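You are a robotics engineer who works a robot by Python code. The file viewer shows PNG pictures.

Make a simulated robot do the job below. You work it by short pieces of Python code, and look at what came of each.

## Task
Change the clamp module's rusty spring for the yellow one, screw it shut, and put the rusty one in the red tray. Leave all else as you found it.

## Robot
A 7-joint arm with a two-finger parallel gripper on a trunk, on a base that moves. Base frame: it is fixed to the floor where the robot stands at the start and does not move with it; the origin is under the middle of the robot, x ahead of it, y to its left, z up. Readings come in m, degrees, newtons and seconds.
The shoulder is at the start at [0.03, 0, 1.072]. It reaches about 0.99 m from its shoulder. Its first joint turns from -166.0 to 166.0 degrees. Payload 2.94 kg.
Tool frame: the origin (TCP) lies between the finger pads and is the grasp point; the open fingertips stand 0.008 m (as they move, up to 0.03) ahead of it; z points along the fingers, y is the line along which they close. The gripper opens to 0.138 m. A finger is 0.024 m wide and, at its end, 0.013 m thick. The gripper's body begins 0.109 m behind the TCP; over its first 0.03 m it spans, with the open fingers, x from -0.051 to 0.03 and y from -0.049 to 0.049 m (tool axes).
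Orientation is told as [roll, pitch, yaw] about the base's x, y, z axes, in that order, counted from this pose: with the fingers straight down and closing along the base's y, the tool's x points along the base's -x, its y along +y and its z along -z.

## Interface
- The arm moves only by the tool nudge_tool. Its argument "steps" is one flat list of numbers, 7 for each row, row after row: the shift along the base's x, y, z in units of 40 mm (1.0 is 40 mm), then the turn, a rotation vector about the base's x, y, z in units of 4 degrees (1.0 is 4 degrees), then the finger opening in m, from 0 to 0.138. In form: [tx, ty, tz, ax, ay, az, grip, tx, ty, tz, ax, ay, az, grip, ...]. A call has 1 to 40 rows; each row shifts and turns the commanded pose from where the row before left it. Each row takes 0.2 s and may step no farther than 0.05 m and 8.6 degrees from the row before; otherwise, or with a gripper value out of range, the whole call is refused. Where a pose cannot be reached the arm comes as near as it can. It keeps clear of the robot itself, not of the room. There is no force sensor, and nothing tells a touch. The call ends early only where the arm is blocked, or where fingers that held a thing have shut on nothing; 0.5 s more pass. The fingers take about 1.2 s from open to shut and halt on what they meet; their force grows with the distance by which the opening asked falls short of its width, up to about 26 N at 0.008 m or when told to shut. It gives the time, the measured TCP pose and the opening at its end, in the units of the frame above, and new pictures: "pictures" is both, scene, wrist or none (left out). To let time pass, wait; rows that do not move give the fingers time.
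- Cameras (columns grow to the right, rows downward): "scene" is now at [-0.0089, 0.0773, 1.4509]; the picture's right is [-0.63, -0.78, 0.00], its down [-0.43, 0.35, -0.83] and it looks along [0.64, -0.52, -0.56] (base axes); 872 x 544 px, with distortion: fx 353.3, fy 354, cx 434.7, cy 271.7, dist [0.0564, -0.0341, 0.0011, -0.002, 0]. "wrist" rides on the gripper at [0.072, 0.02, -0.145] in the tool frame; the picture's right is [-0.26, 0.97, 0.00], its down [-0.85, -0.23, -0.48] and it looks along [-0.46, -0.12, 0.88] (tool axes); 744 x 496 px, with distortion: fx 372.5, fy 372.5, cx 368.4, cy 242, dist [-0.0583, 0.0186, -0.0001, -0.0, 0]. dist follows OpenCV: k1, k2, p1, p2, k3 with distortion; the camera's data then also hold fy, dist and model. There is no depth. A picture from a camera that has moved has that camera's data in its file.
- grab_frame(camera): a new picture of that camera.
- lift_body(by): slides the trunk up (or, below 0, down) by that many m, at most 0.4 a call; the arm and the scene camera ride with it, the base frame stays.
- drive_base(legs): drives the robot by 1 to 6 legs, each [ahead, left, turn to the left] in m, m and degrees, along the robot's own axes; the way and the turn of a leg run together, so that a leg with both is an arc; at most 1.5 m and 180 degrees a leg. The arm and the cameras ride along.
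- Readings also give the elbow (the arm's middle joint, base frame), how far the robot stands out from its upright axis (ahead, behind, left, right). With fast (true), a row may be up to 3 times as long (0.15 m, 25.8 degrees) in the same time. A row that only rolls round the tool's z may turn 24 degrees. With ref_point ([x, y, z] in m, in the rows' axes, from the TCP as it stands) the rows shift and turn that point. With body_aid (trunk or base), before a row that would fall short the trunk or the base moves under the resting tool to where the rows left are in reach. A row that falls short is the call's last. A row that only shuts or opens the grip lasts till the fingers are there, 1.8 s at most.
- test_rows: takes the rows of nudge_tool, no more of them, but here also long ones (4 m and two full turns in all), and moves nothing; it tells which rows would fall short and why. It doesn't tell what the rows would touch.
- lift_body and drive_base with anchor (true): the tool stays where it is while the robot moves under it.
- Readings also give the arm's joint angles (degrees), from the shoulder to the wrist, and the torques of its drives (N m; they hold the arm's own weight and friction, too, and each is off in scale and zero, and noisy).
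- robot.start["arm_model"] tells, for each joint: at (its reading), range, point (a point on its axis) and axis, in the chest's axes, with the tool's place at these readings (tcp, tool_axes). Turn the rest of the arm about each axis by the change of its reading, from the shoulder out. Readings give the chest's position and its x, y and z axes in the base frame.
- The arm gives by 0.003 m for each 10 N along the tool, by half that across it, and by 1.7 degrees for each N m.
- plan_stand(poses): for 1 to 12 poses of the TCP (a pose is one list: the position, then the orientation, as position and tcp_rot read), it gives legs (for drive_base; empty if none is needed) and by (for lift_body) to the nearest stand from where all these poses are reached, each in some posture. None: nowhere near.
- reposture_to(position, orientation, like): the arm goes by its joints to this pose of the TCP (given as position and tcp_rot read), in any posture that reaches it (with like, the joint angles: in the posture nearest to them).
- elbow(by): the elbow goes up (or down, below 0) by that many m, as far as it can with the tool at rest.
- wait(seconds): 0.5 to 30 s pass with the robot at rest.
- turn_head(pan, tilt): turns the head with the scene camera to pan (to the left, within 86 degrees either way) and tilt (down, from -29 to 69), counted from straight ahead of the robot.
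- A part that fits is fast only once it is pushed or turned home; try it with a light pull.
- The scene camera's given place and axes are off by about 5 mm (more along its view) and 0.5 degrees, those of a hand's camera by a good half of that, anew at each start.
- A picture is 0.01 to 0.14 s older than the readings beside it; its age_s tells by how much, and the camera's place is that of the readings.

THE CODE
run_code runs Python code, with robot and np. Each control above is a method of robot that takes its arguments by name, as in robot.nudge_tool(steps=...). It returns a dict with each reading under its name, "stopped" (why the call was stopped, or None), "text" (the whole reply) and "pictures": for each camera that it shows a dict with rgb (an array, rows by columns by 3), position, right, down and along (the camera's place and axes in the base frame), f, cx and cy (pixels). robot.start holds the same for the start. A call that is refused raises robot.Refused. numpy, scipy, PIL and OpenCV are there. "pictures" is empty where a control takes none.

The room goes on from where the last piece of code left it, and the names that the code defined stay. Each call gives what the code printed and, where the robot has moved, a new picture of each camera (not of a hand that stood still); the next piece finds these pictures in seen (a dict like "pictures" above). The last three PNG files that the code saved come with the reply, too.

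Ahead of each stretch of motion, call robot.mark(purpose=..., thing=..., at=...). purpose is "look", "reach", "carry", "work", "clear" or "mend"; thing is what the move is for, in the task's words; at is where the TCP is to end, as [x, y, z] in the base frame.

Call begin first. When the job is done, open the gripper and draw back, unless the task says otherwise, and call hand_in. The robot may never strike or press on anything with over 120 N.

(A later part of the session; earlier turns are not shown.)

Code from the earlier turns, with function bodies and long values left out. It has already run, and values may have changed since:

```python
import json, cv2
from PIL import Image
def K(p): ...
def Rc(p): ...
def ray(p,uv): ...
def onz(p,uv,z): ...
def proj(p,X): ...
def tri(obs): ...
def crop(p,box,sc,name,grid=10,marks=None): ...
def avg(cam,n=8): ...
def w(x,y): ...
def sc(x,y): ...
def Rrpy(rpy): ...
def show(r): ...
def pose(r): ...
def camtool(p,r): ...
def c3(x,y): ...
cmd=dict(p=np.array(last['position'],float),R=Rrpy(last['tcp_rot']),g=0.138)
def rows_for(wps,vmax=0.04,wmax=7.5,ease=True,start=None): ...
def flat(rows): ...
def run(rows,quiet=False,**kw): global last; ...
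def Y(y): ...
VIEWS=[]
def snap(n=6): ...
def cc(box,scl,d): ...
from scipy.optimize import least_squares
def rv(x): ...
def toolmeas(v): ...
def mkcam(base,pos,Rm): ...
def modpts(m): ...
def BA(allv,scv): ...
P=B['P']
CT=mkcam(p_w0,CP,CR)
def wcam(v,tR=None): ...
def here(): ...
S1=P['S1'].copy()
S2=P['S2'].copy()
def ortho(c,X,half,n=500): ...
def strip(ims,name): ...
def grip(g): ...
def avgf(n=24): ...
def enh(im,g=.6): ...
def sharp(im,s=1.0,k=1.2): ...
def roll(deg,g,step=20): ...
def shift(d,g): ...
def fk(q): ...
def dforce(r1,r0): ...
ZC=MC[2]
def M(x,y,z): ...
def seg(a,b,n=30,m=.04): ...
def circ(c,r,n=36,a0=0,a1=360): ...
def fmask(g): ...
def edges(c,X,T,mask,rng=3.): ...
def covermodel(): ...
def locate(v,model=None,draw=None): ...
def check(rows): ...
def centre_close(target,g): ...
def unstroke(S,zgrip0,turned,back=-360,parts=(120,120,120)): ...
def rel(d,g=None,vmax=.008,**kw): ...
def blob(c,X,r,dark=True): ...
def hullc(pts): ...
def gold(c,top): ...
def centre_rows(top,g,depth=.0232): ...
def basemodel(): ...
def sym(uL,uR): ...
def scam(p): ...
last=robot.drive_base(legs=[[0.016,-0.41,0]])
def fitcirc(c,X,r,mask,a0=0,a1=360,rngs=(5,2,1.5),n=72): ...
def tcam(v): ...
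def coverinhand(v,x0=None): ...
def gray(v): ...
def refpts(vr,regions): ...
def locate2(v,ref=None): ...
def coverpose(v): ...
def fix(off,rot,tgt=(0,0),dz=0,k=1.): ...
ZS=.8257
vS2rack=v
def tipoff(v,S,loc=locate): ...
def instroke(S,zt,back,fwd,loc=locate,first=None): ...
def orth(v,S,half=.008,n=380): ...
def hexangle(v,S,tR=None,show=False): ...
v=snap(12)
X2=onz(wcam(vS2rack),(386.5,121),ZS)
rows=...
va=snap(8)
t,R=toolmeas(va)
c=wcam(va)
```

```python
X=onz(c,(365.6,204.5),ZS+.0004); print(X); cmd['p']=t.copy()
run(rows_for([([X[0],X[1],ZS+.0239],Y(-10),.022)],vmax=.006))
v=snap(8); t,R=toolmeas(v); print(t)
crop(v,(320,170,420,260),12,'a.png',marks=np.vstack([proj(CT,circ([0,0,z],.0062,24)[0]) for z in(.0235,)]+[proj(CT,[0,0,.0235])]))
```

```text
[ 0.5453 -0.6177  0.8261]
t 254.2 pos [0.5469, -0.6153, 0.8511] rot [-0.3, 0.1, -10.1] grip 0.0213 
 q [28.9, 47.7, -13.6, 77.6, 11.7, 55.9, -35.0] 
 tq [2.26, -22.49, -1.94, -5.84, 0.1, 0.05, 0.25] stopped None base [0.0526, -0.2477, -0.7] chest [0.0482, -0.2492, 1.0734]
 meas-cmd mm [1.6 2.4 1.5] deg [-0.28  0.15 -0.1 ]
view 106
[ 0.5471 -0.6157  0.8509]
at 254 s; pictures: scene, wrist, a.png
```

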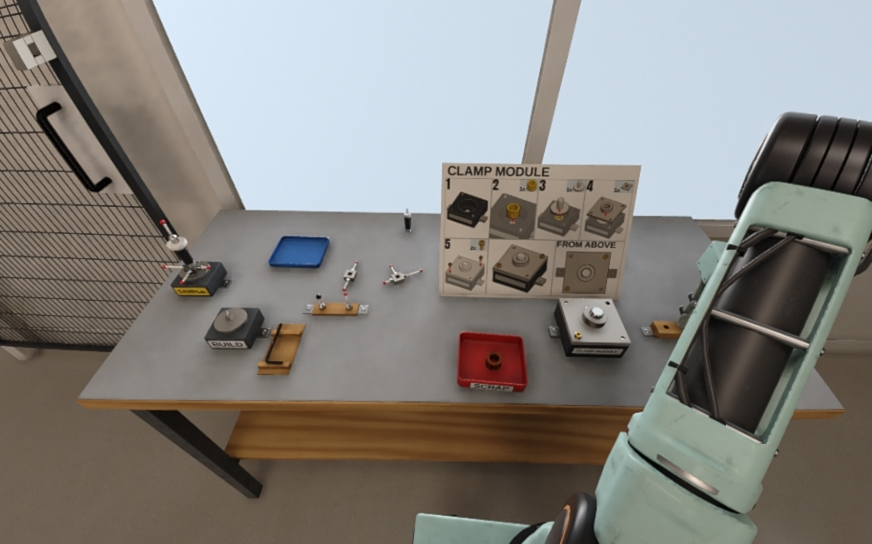

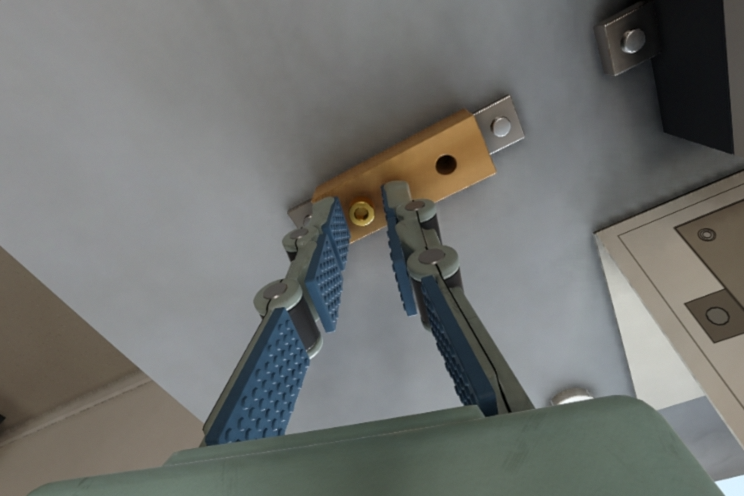

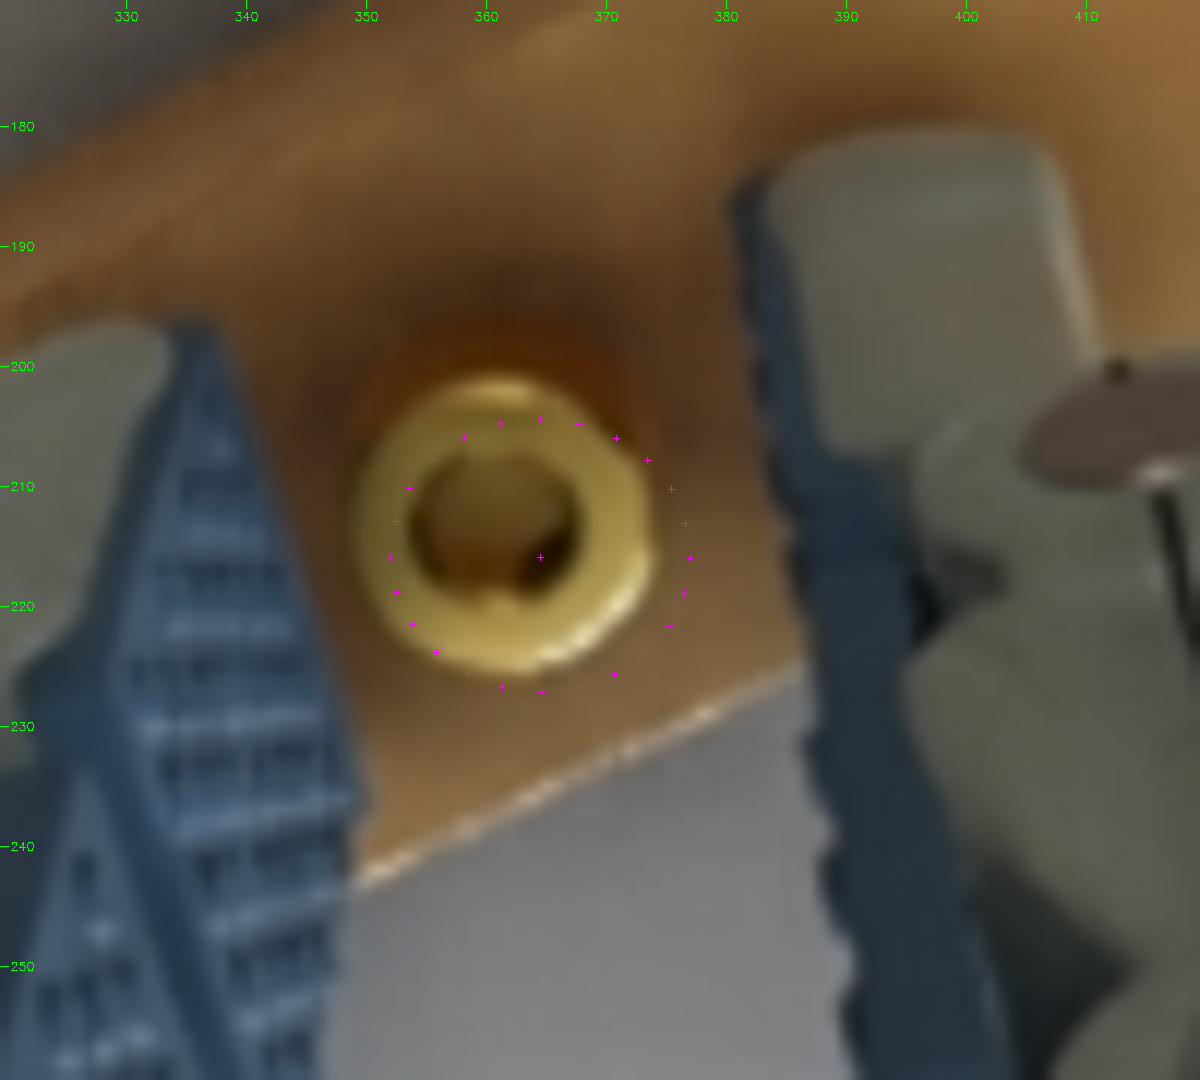

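```python
q=onz(CT,(361.0,213.3),.0246); d=R@np.array([q[0],q[1],0])*.8+[0,0,-.001]; print(d)
run(shift(d,.022)+grip(0)); assert last['grip_width']>.01
robot.mark(purpose='carry',thing='second screw to the far hole',at=[S2[0],S2[1],0.8895])
t=here()[0]; cmd['p']=t.copy()
a=t+[0,0,.022]
rows=rows_for([(a,Y(-10),0)],vmax=.008,ease=False)+rows_for([([.548,-.60,.905],Y(25),0),([.557,-.53,.924],Y(90),0),([S2[0]-.001,S2[1]-.012,.924],Y(148),0),([S2[0],S2[1],.918],Y(160),0)],vmax=.035,wmax=8.4,start=(a,Y(-10),0))
rows+=rows_for([([S2[0],S2[1],.905],Y(160),0)],vmax=.008,start=(np.array([S2[0],S2[1],.918]),Y(160),0))
check(rows); run(rows)
v=snap(10); t,R=toolmeas(v); c=wcam(v); print(t)
mk=[proj(CT,circ([0.,0,z],r_,24)[0]) for z,r_ in[(.0235,.0062),(.047,.0037)]]
crop(v,(335,165,395,235),14,'a.png',marks=np.vstack(mk+[proj(c,circ([S2[0],S2[1],ZC],.0045,24)[0])]))
crop(v,(215,145,495,395),5,'b.png',marks=proj(c,[P[k] for k in('FL','FR','BR','BL','DF','DB','S1')]))
```

```text
[-0.0013 -0.001  -0.001 ]
t 255.0 pos [0.5461, -0.6176, 0.8506] rot [-0.3, 0.1, -10.1] grip 0.0118 
 q [29.0, 47.8, -13.6, 77.6, 11.7, 55.8, -35.2] 
 tq [2.29, -22.46, -1.92, -5.46, 0.07, 0.17, 0.23] stopped None base [0.0526, -0.2477, -0.7] chest [0.0482, -0.2492, 1.0734]
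 meas-cmd mm [2.1 1.  2. ] deg [-0.28  0.15 -0.1 ]
t 260.9 pos [0.5666, -0.4457, 0.9046] rot [-0.2, -0.2, 159.9] grip 0.0118 
 q [41.9, 36.0, 28.5, 93.2, -19.4, 56.0, -167.4] 
 tq [2.35, -19.93, 2.14, -5.28, 0.12, 0.06, 0.26] stopped None base [0.0526, -0.2476, -0.7] chest [0.0482, -0.2493, 1.0732]
 meas-cmd mm [-1.1 -0.1 -0.4] deg [ 0.26  0.12 -0.1 ]
view 107
[ 0.5669 -0.4458  0.905 ]
at 261 s; pictures: scene, wrist, a.png, b.png
```

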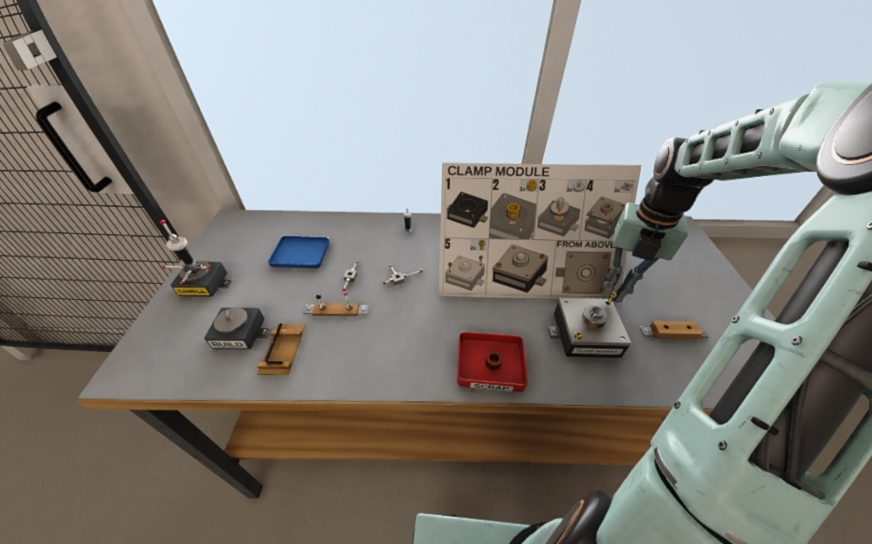

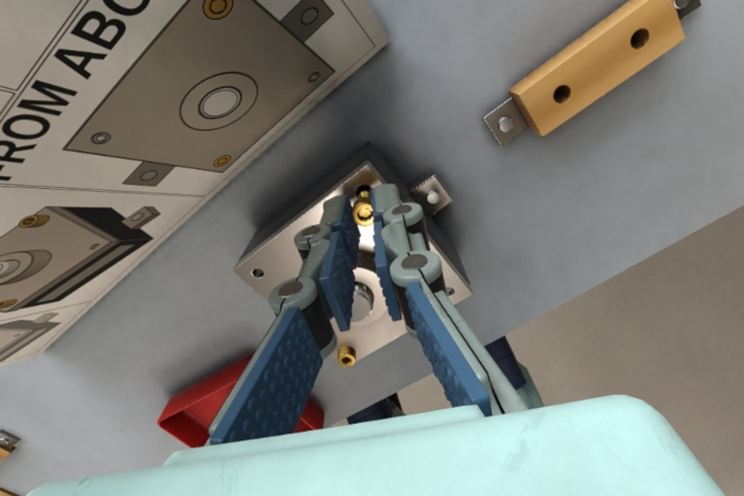

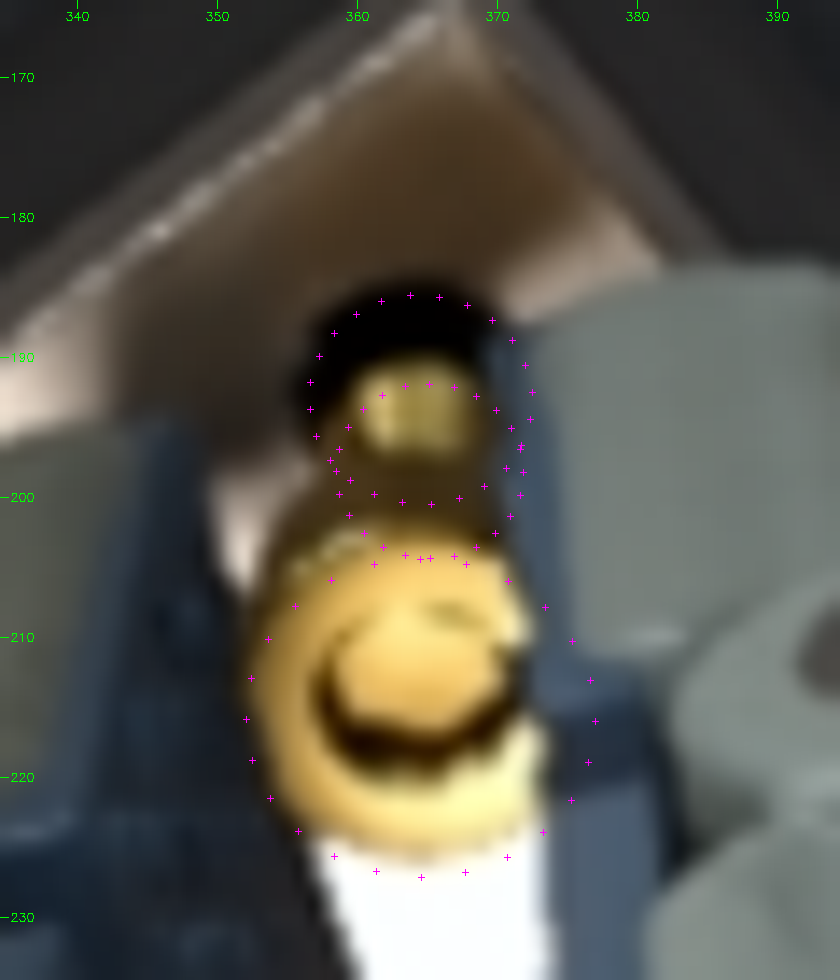

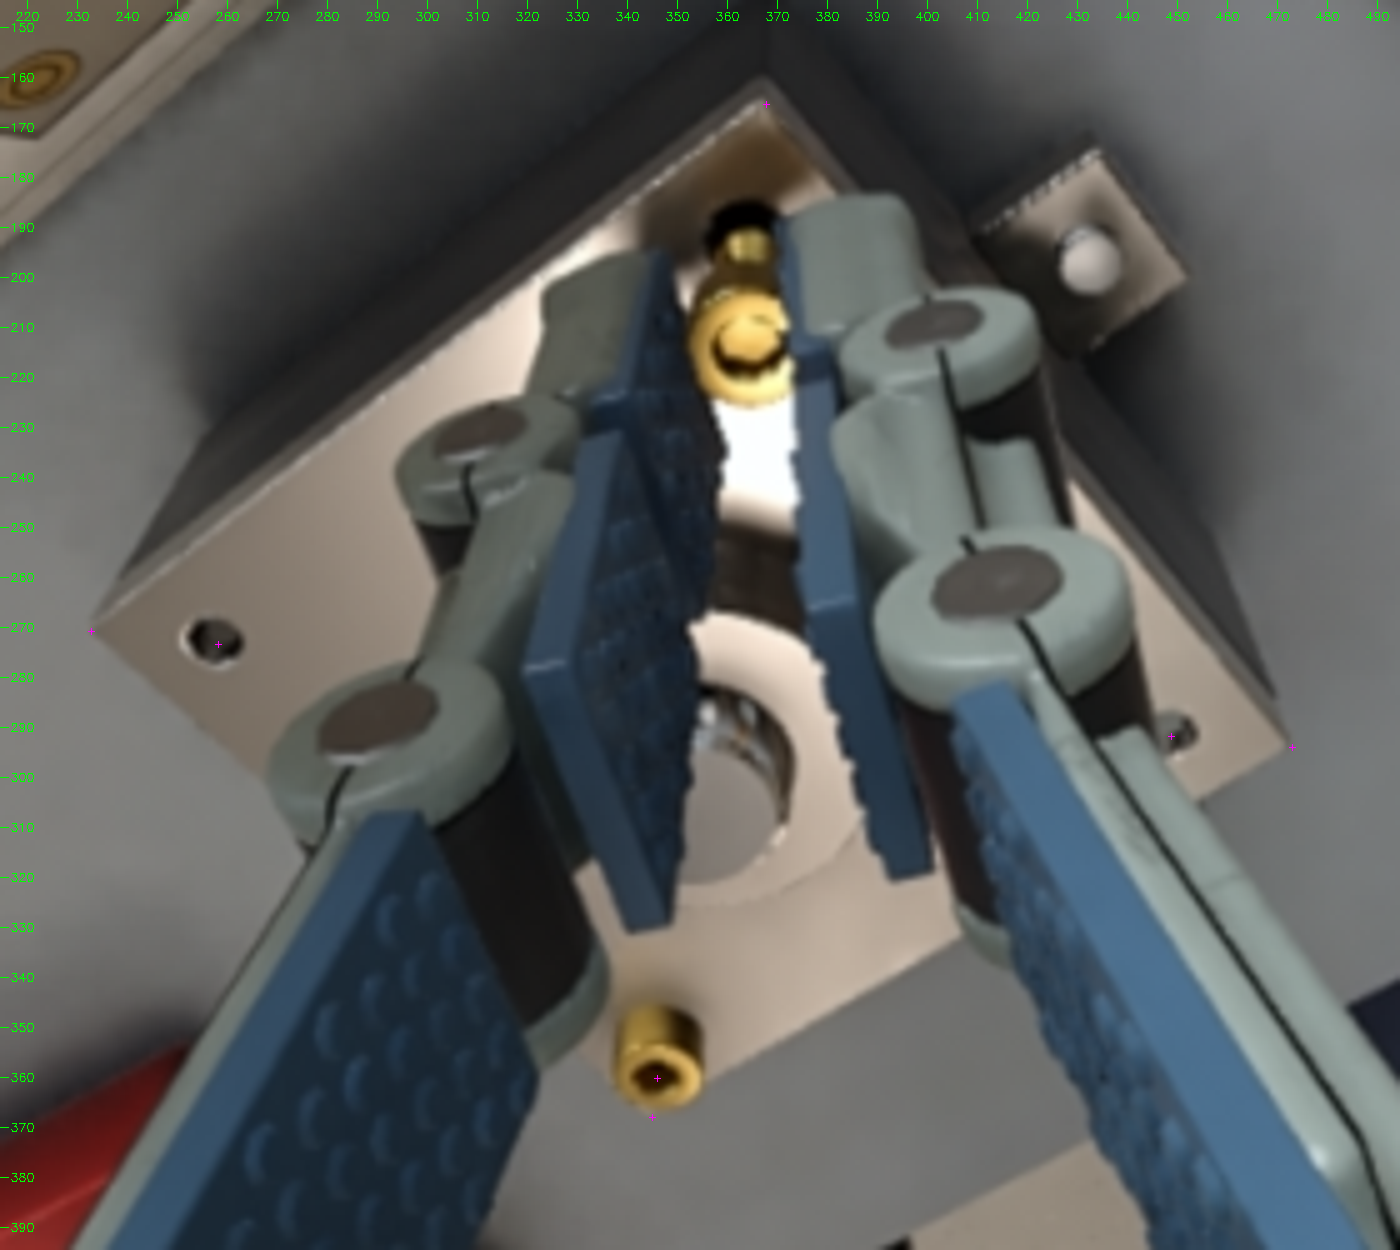

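```python
def locate_pts(v,pts):
    t0,R0_=toolmeas(v); X=np.array([x for x,u in pts]);U=np.array([u for x,u in pts])
    f=lambda e:np.r_[(proj(wcam(v,(t0+e[:3],rv(e[3:])@R0_)),X)-U).ravel()/.35,e[:3]/.0008,e[3:]/np.radians(.1)]
    S=least_squares(f,np.zeros(6),x_scale=1e-3);e=S.x; v['tR']=(t0+e[:3],rv(e[3:])@R0_); print('pts',v['tR'][0],(e[:3]*1e3).round(2),(S.fun[:-6]*.35).round(1)); return v['tR']
q=cc((215,145),5,dict(BR=(762,96),BL=(90,630),FR=(1291,742),DB=(213,641),S1=(657,1077)))
uh=proj(c,[S2[0],S2[1],ZC])[0]+[-.8,-1.0]
locate_pts(v,[(P[k],u) for k,u in q.items()]+[([S2[0],S2[1],ZC],uh)])
vref2=v
REF2=refpts(v,[([(10,30),(130,10),(370,10),(392,45),(50,345),(10,345)],None),([(478,116),(500,98),(522,130),(500,150)],.803),([(420,185),(436,170),(457,200),(436,214)],.809),([(548,82),(575,82),(575,106),(548,106)],.8175),([(626,26),(653,26),(653,52),(626,52)],.8175),([(228,260),(268,260),(268,284),(228,284)],ZC)])
def loc2(v):
    v['tR']=locate2(v,REF2); return v['tR']
TIP=np.array([.0009,-.0002,.0477])
o,t,R=tipoff(v,S2,loc2); print(np.degrees(R[:2,2])); loc2(VIEWS[36]); loc2(VIEWS[31]); print(S2)
```

```text
pts [ 0.5661 -0.4457  0.9049] [-0.83  0.14 -0.12] [ 0.   0.4 -0.5 -0.2  0.1  0.2  0.5  0.1 -0.2 -0.3  0.1 -0.2]
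located2 [ 0.5661 -0.4457  0.9049] corr [-0.83  0.13 -0.11] [-0.05  0.01 -0.08] n 50 med px 0.0
tip - hole [-0.8   0.03  4.93]
[-0.082   0.2088]
located2 [ 0.5694 -0.447   0.8925] corr [-1.06  0.1  -0.9 ] [-0.22  0.17 -0.11] n 24 med px 0.24
located2 [ 0.5681 -0.4456  0.8835] corr [-0.9   0.8  -1.14] [-0.15  0.22 -0.16] n 24 med px 0.4
[ 0.5677 -0.4456  0.8598]
at 261 s; pictures: none, as the robot has not moved
```

```python
run(shift([-o[0],-o[1],-.003],0),quiet=True); v=snap(4); o,t,R=tipoff(v,S2,loc2)
if np.hypot(*o[:2])>.0005:
    run(shift([-o[0]*.7,-o[1]*.7,-.0003],0),quiet=True); v=snap(4); o,t,R=tipoff(v,S2,loc2)
assert np.hypot(*o[:2])<.0008
r0=last
run(shift([0,0,-.0025],0)*3); F=dforce(last,r0); print(F); v=snap(4); o,t,R=tipoff(v,S2,loc2)
if F[2]>-4:
    rel([-o[0]*.6,-o[1]*.6,.8882-t[2]],vmax=.003); F=dforce(last,r0); print(F); v=snap(6); o,t,R=tipoff(v,S2,loc2)
crop(v,(320,170,420,260),10,'a.png')
```

```text
view 108
located2 [ 0.5672 -0.4449  0.9013] corr [-1.31 -0.43 -0.6 ] [-0.05  0.1  -0.05] n 41 med px 0.08
tip - hole [0.37 0.76 1.28]
view 109
located2 [ 0.5672 -0.4451  0.9013] corr [-1.21 -0.21 -0.82] [-0.05  0.13 -0.04] n 41 med px 0.08
tip - hole [0.32 0.55 1.32]
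t 262.8 pos [0.566, -0.4455, 0.895] rot [-0.2, -0.2, 159.8] grip 0.0118 
 q [41.5, 36.9, 28.1, 93.6, -19.9, 54.8, -166.9] 
 tq [2.27, -19.51, 2.25, -5.66, 0.02, 0.1, 0.32] stopped None base [0.0526, -0.2477, -0.7] chest [0.0482, -0.2493, 1.0732]
 meas-cmd mm [-2.3  0.7  0.8] deg [ 0.26  0.12 -0.2 ]
[ 0.2 -0.5 -0.7]
view 110
located2 [ 0.5664 -0.4456  0.8941] corr [-0.7   0.04 -0.62] [-0.11  0.05 -0.04] n 46 med px 0.19
tip - hole [-0.49  0.12 -5.87]
t 263.6 pos [0.5679, -0.4457, 0.8898] rot [-0.2, -0.1, 159.8] grip 0.0118 
 q [41.4, 37.4, 27.9, 93.7, -20.2, 54.1, -166.7] 
 tq [1.7, -16.86, 1.87, -4.13, -0.02, -0.04, 0.26] stopped None base [0.0526, -0.2476, -0.7] chest [0.0479, -0.2491, 1.0734]
 meas-cmd mm [-0.6  0.6  1.5] deg [ 0.22  0.03 -0.2 ]
[ 0.7 -0.4 -6.3]
view 111
located2 [ 0.5667 -0.4456  0.889 ] corr [-1.26  0.16  0.07] [-0.09  0.15 -0.02] n 39 med px 0.18
tip - hole [ -0.19   0.1  -11.04]
at 264 s; pictures: scene, wrist, a.png
```

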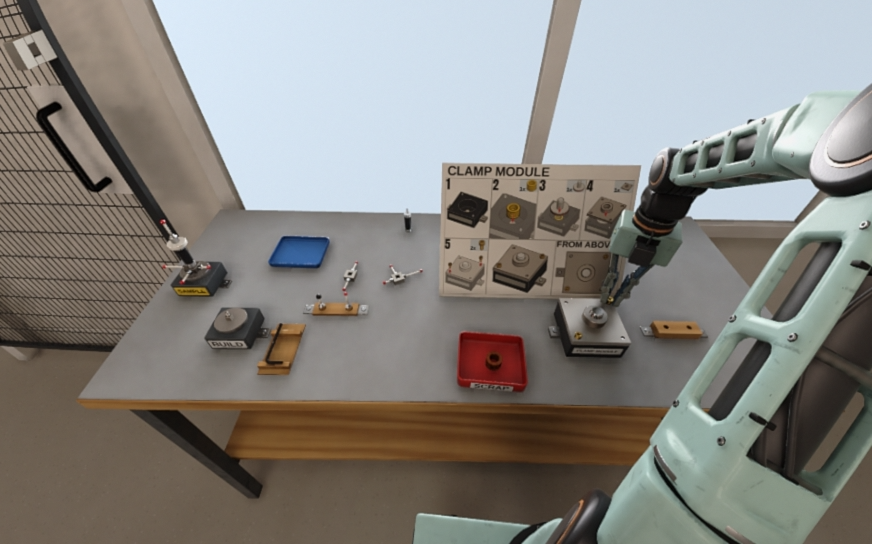

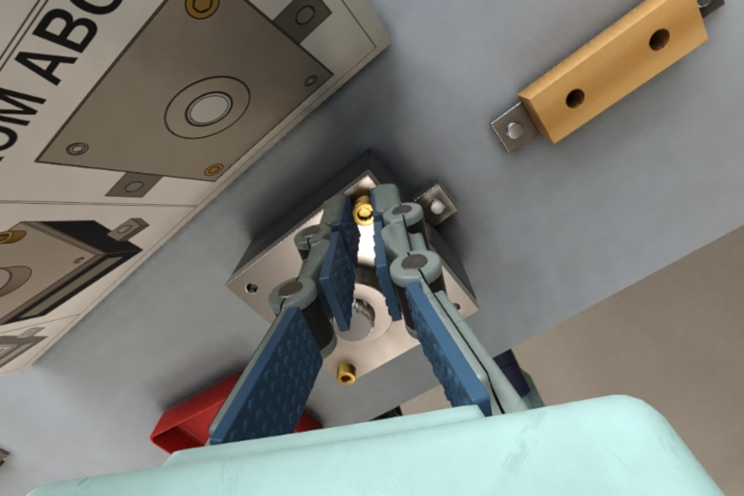

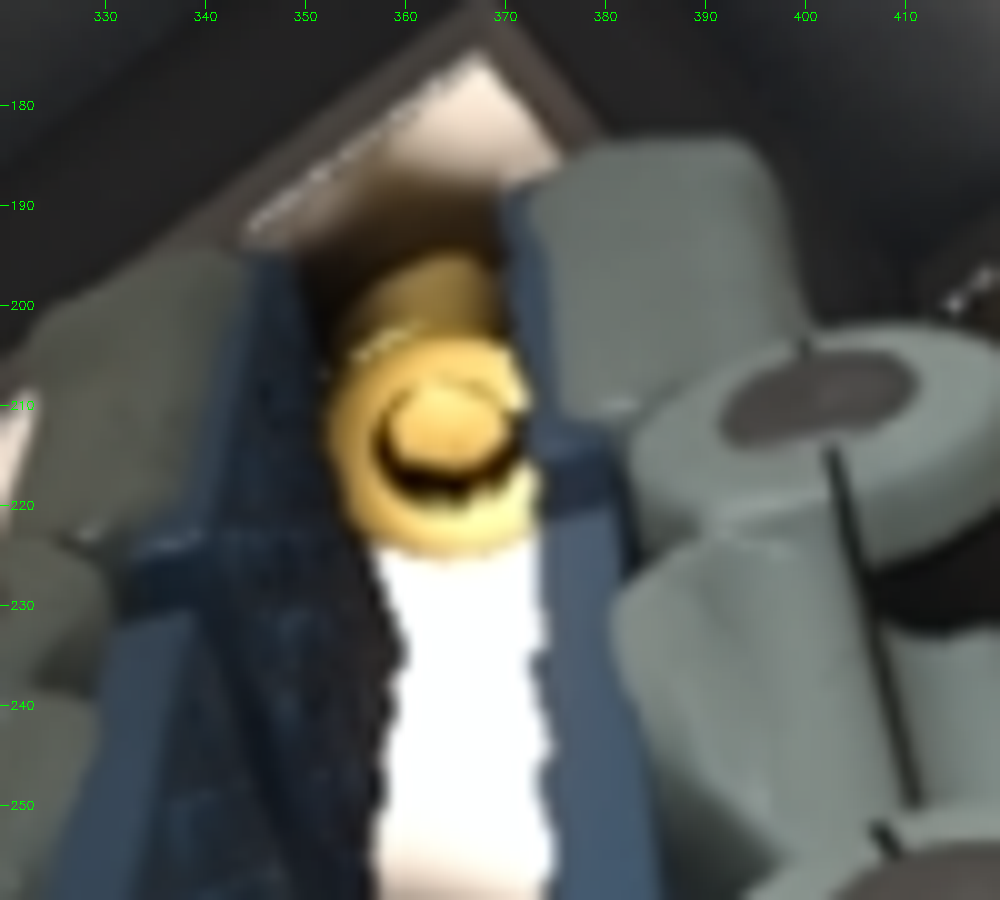

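```python
vstart2=v
REF2=refpts(v,[([(10,30),(130,10),(365,10),(390,45),(35,355),(10,355)],None),([(484,122),(508,102),(530,136),(508,158)],.803),([(424,190),(440,176),(463,208),(440,222)],.809),([(561,86),(590,86),(590,112),(561,112)],.8175),([(644,26),(674,26),(674,54),(644,54)],.8175),([(220,274),(262,274),(262,298),(220,298)],ZC)])
robot.mark(purpose='work',thing='far screw, screwing it in',at=[S2[0],S2[1],0.8833])
rp=R@np.array([TIP[0],TIP[1],0]); rp[2]=0
run([[0,0,-.00004/.04,0,0,-8/4,0]]*8,ref_point=[float(x) for x in rp])
rp2=rv([0,0,np.radians(-64)])@rp
run(shift([rp2[0],rp2[1],-.001],0)+roll(-296,0)); in2=360
v0=snap(4); r0=last
run(shift([0,0,.004],0)); v=snap(4); print(dforce(last,r0),toolmeas(v0)[0],toolmeas(v)[0])
print('picture change px',cv2.phaseCorrelate(gray(v0)[40:300,20:280].astype(np.float32),gray(v)[40:300,20:280].astype(np.float32))[0])
```

```text
t 265.6 pos [0.5678, -0.4446, 0.8889] rot [-0.3, -0.3, 95.5] grip 0.0118 
 q [31.3, 34.9, 13.5, 94.2, -9.3, 51.8, -110.5] 
 tq [2.3, -17.31, 1.08, -4.41, 0.17, 0.12, 0.28] stopped None base [0.0526, -0.2476, -0.7] chest [0.0479, -0.2492, 1.0733]
 meas-cmd mm [-0.7  1.7  0.9] deg [ 0.33 -0.27 -0.5 ]
t 269.3 pos [0.5665, -0.4468, 0.8872] rot [-0.1, 0.0, 159.6] grip 0.0118 
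 q [-14.2, 46.4, -52.9, 93.8, 41.3, 61.3, 148.9] 
 tq [1.86, -16.89, -5.04, -4.49, 0.5, -0.2, 0.24] stopped None base [0.0526, -0.2476, -0.7] chest [0.0478, -0.249, 1.0736]
 meas-cmd mm [-2.3  0.4  0.2] deg [ 0.09 -0.03 -0.4 ]
view 112
t 269.6 pos [0.5666, -0.4468, 0.8872] rot [-0.1, -0.1, 159.6] grip 0.0118 
 q [-14.3, 46.4, -52.9, 93.8, 41.2, 61.4, 149.0] 
 tq [1.46, -21.69, -6.7, -6.52, 0.35, 0.1, 0.28] stopped None base [0.0526, -0.2477, -0.7] chest [0.0484, -0.2494, 1.0734]
 meas-cmd mm [-2.2  0.4 -3.8] deg [ 0.13  0.06 -0.4 ]
view 113
[-0.9  0.7 10.4] [ 0.5673 -0.4465  0.8875] [ 0.5675 -0.4464  0.8869]
picture change px (-0.13617558720065404, 0.5280642229838008)
at 270 s; pictures: scene, wrist
```

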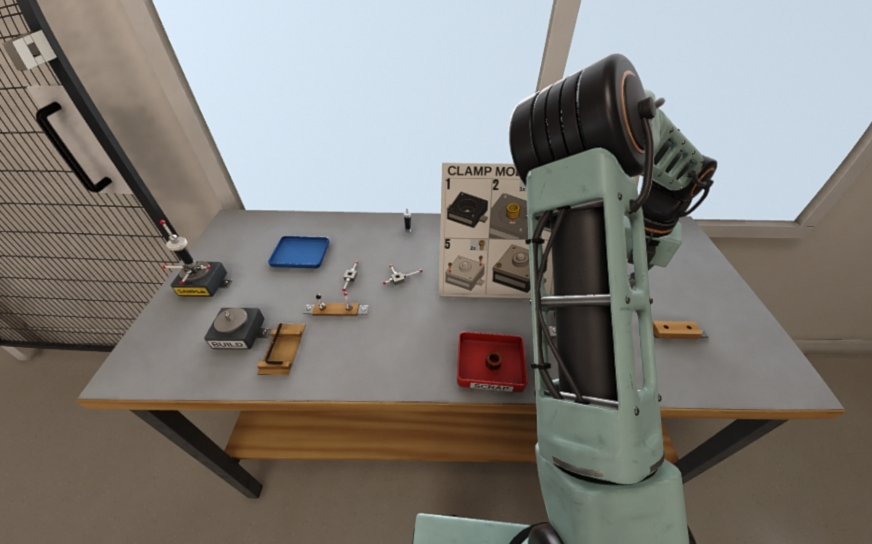

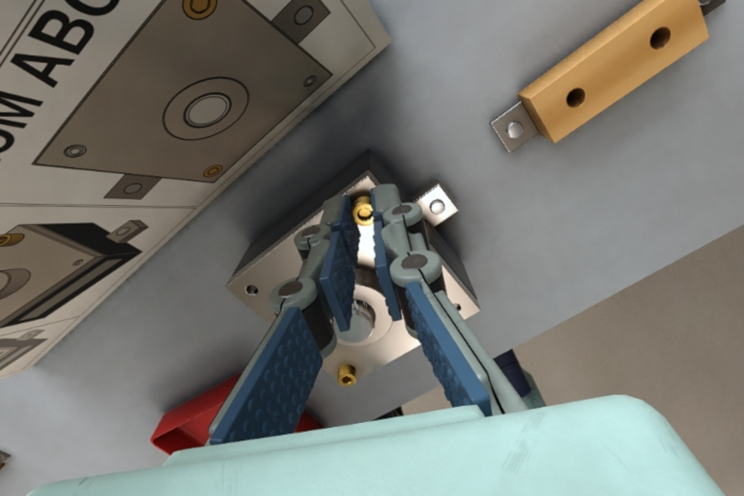

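```python
loc2(v)
va=instroke(S2,.8872,360,360,loc=loc2,first=shift([0,0,-.003],0)); in2+=360
vb=instroke(S2,.8858,360,360,loc=loc2); in2+=360
strip([cv2.resize(q['rgb'][170:240,330:400],None,fx=7,fy=7,interpolation=cv2.INTER_CUBIC) for q in(va,vb,VIEWS[-1])],'a.png')
```

```text
located2 [ 0.5668 -0.4455  0.8877] corr [-0.71  0.86  0.8 ] [-0.05  0.11 -0.09] n 44 med px 0.05
view 114
located2 [ 0.5676 -0.4457  0.8868] corr [-0.73  0.12 -0.81] [-0.09  0.21 -0.05] n 49 med px 0.07
centre by [0.2 0.1 0.4] tilt [-0.36  0.05]
view 115
located2 [ 0.5676 -0.4458  0.8874] corr [-1.51  0.09 -0.28] [-0.09  0.17 -0.02] n 32 med px 0.09
t 279.2 pos [0.5681, -0.4457, 0.8875] rot [-0.2, -0.2, 159.4] grip 0.0115 
 q [-14.3, 46.8, -53.1, 93.6, 41.8, 61.6, 148.7] 
 tq [2.3, -17.8, -5.9, -3.62, 0.08, 0.07, 0.31] stopped None base [0.0526, -0.2477, -0.7] chest [0.0475, -0.2493, 1.0741]
 meas-cmd mm [ 0.4 -0.1  2.3] deg [ 0.26  0.12 -0.6 ]
view 116
located2 [ 0.5675 -0.4458  0.8864] corr [-1.02  0.14 -0.4 ] [-0.12  0.14  0.05] n 41 med px 0.06
SUNK 0.001
view 117
located2 [ 0.5677 -0.4456  0.8856] corr [-0.18 -0.21 -1.04] [-0.09 -0.   -0.05] n 49 med px 0.07
centre by [0.1 0.  0.2] tilt [-0.31 -0.09]
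view 118
located2 [ 0.5677 -0.4457  0.886 ] corr [-0.25 -0.19 -0.9 ] [-0.09  0.04 -0.01] n 49 med px 0.06
t 288.5 pos [0.5677, -0.446, 0.8867] rot [-0.4, 0.1, 159.9] grip 0.0116 
 q [-14.3, 46.8, -53.1, 93.8, 42.0, 61.3, 148.2] 
 tq [1.42, -17.06, -4.84, -3.36, 0.07, 0.52, 0.27] stopped None base [0.0526, -0.2477, -0.7] chest [0.0471, -0.2488, 1.0724]
 meas-cmd mm [-0.  -0.4  2.9] deg [ 0.34 -0.23 -0.1 ]
view 119
located2 [ 0.5675 -0.4459  0.885 ] corr [-0.99 -0.14 -0.78] [-0.16  0.14 -0.1 ] n 33 med px 0.07
SUNK 0.0009
at 288 s; pictures: scene, wrist, a.png
```

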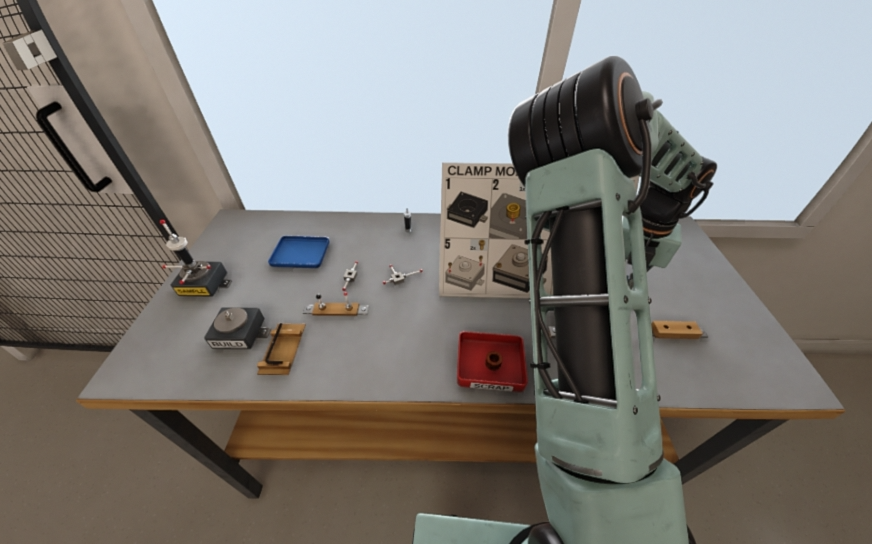

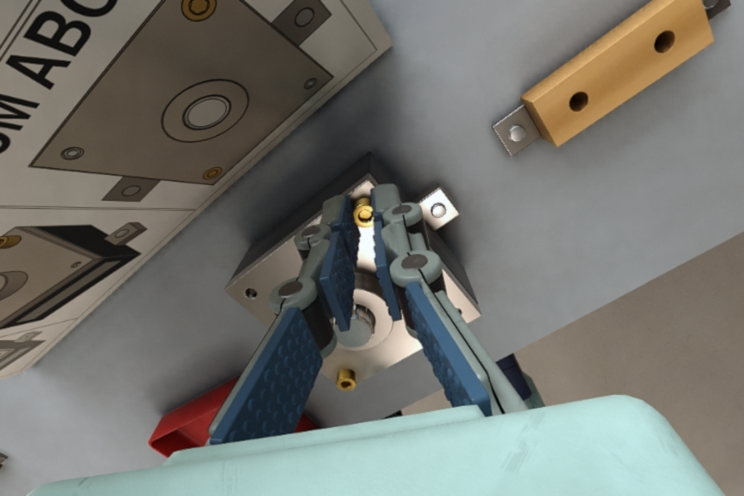

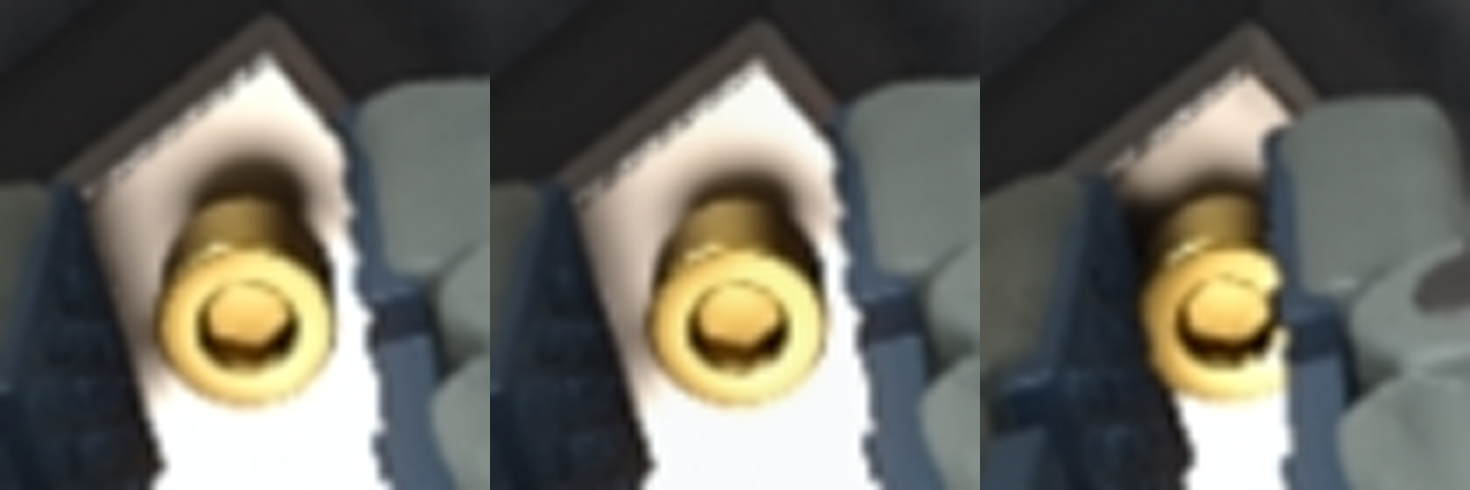

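```python
vc=instroke(S2,.8843,360,0,loc=loc2); print(last['joint torques'],last['grip_width'])
print(robot.test_rows(steps=flat(roll(-395,0)))['text'])
run(shift([0,0,-.0014],0)+roll(-345,0)); in2+=345; g0=last['grip_width']
for k in range(4):
    if last['stopped'] or last['grip_width']>g0+.0008: break
    run([[0,0,0,0,0,-6/4,0]]*2); in2+=12; print('in',in2)
v=snap(6); crop(v,(320,170,420,260),10,'a.png')
```

```text
view 120
located2 [ 0.5679 -0.4453  0.884 ] corr [-2.17  0.5  -0.06] [-0.13  0.13 -0.02] n 31 med px 0.1
centre by [-0.2 -0.4  0.3] tilt [-0.    0.06]
view 121
located2 [ 0.5678 -0.4458  0.8842] corr [-2.21  0.41 -0.14] [-0.14  0.13 -0.04] n 31 med px 0.09
[1.49, -19.34, 2.75, -5.48, 0.27, 0.17, 0.3] 0.0116
every row is in reach
t 297.7 pos [0.5697, -0.4463, 0.884] rot [-0.2, 0.2, 175.0] grip 0.0116 
 q [-12.6, 45.4, -50.1, 93.8, 39.5, 60.0, 134.7] 
 tq [1.79, -17.37, -5.08, -3.47, 0.19, 0.17, 0.23] stopped None base [0.0526, -0.2476, -0.7] chest [0.0471, -0.2487, 1.0722]
 meas-cmd mm [ 2.  -0.7  1.1] deg [ 0.18 -0.22  0.  ]
t 298.4 pos [0.5696, -0.4463, 0.884] rot [-0.2, 0.1, 163.2] grip 0.0116 
 q [-13.9, 46.5, -52.4, 93.9, 41.6, 60.8, 145.2] 
 tq [1.88, -16.37, -5.18, -3.38, 0.17, 0.15, 0.29] stopped None base [0.0526, -0.2476, -0.7] chest [0.047, -0.2487, 1.0722]
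 meas-cmd mm [ 1.9 -0.7  1.1] deg [ 0.16 -0.15  0.2 ]
in 1437
t 299.0 pos [0.5684, -0.4459, 0.8849] rot [0.0, -0.1, 151.0] grip 0.0116 
 q [-15.8, 48.5, -56.0, 93.7, 44.5, 62.8, 155.5] 
 tq [2.42, -18.03, -5.63, -3.46, 0.36, 0.19, 0.39] stopped None base [0.0526, -0.2477, -0.7] chest [0.0485, -0.2481, 1.0721]
 meas-cmd mm [ 0.7 -0.3  2. ] deg [0.05 0.09 0.  ]
in 1449
t 299.8 pos [0.5681, -0.4457, 0.885] rot [-0.1, 0.3, 139.0] grip 0.0124 
 q [-17.2, 49.6, -58.2, 94.1, 46.5, 63.3, 166.1] 
 tq [1.32, -16.77, -4.88, -3.03, 0.56, 0.59, 0.46] stopped None base [0.0526, -0.2477, -0.7] chest [0.0484, -0.2482, 1.0721]
 meas-cmd mm [ 0.4 -0.1  2.1] deg [-0.12 -0.29  0.  ]
in 1461
t 300.5 pos [0.5667, -0.4443, 0.8853] rot [-0.4, 0.1, 126.9] grip 0.0133 
 q [-21.8, 57.1, -68.9, 94.3, 56.8, 69.9, 172.2] 
 tq [2.42, -16.77, -6.97, -2.63, 0.06, 0.28, 0.36] stopped None base [0.0526, -0.2476, -0.7] chest [0.0473, -0.2491, 1.0734]
 meas-cmd mm [-1.   1.3  2.4] deg [ 0.16 -0.38 -0.1 ]
in 1473
view 122
at 301 s; pictures: scene, wrist, a.png
```

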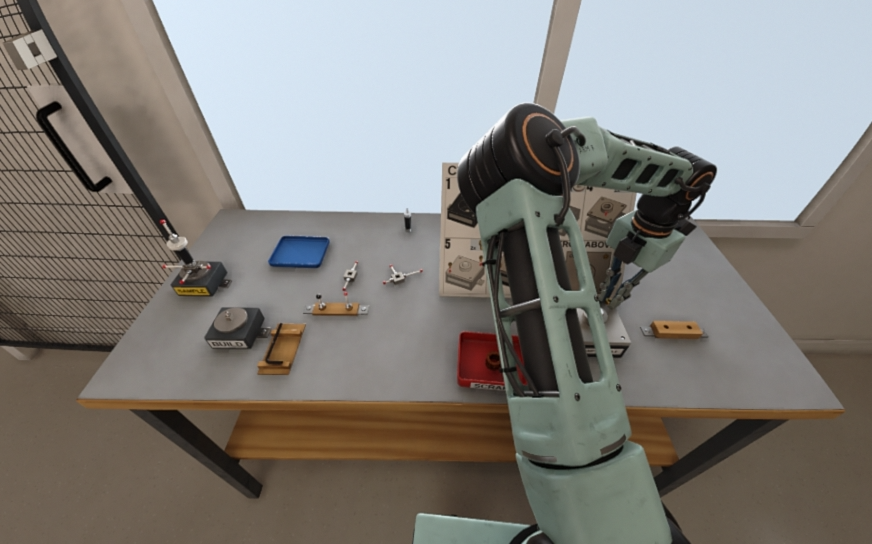

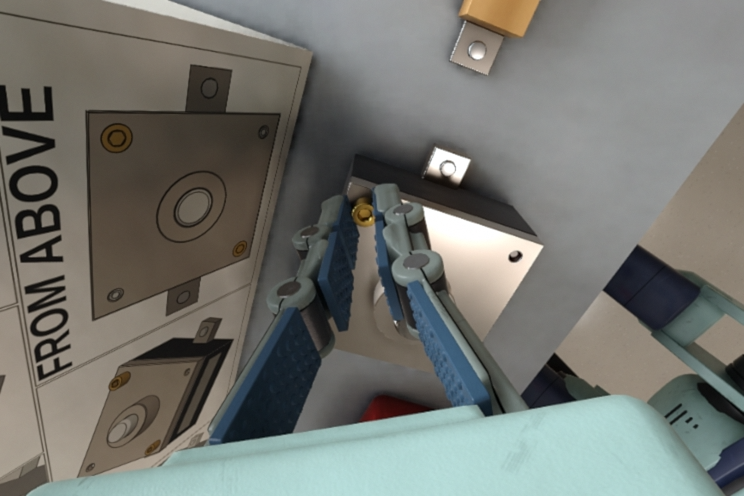

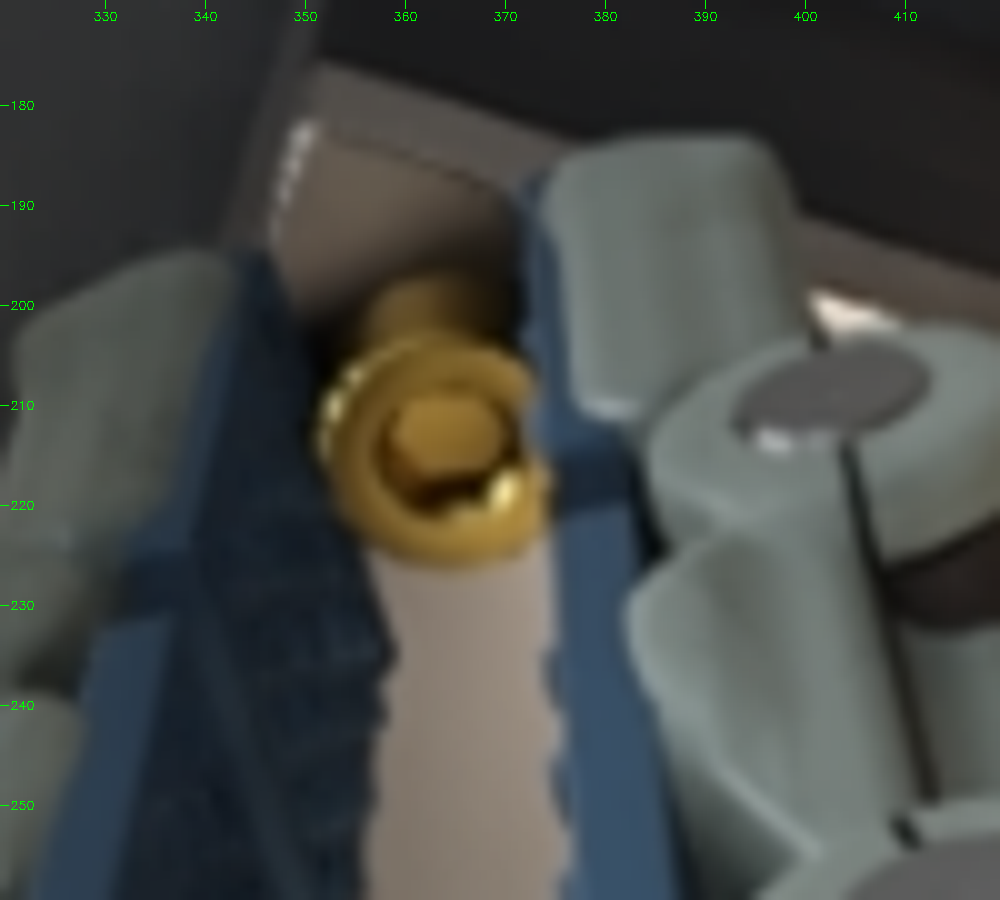

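```python
r0=last; zb=toolmeas(v)[0][2]
run(shift([0,0,.004],0)); v=snap(4); F=dforce(last,r0); print(F,'rose',toolmeas(v)[0][2]-zb)
assert F[2]>6
robot.mark(purpose='clear',thing='clamp module',at=[.44,-.54,1.0])
run(shift([0,0,-.002],0)+grip(.026),quiet=True)
cmd['p']=here()[0]; cmd['R']=Y(-233)
run(rows_for([([S2[0],S2[1],.912],Y(-220),.026)],vmax=.015),quiet=True); vend2=snap(10)
rows=rows_for([([S2[0]-.01,S2[1]-.01,.955],Y(-195),.06),([.44,-.54,1.0],Y(-150),.138)],vmax=.03,wmax=8.4); check(rows); run(rows)
vend=snap(10); ps=avg('scene',6)
crop(ps,(440,270,720,410),5,'a.png',grid=0)
c=wcam(vend2); crop(vend2,(290,140,530,380),5,'b.png',marks=proj(c,[P[k] for k in('FL','FR','BR','DF','S1','S2')]))
```

```text
t 300.9 pos [0.5668, -0.4443, 0.8853] rot [-0.2, 0.2, 126.8] grip 0.0133 
 q [-21.8, 57.0, -69.0, 94.3, 56.7, 70.0, 172.4] 
 tq [1.47, -21.19, -9.29, -3.89, 0.11, 0.52, 0.4] stopped None base [0.0526, -0.2477, -0.7] chest [0.0493, -0.249, 1.0724]
 meas-cmd mm [-0.9  1.3 -1.6] deg [-0.04 -0.28 -0.2 ]
view 123
[-0.3  1.   9.6] rose -0.00028490051721630216
view 124
t 305.5 pos [0.439, -0.5401, 1.0007] rot [0.1, 0.0, -150.1] grip 0.138 
 q [-11.0, 31.2, -66.0, 100.7, 30.5, 68.4, 85.8] 
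 tq [3.07, -13.55, -4.63, -5.57, 0.19, 0.21, 0.18] stopped None base [0.0526, -0.2476, -0.7] chest [0.0489, -0.2486, 1.0723]
 meas-cmd mm [-1.  -0.1  0.7] deg [-0.09 -0.05 -0.1 ]
view 125
at 305 s; pictures: scene, wrist, a.png, b.png
```

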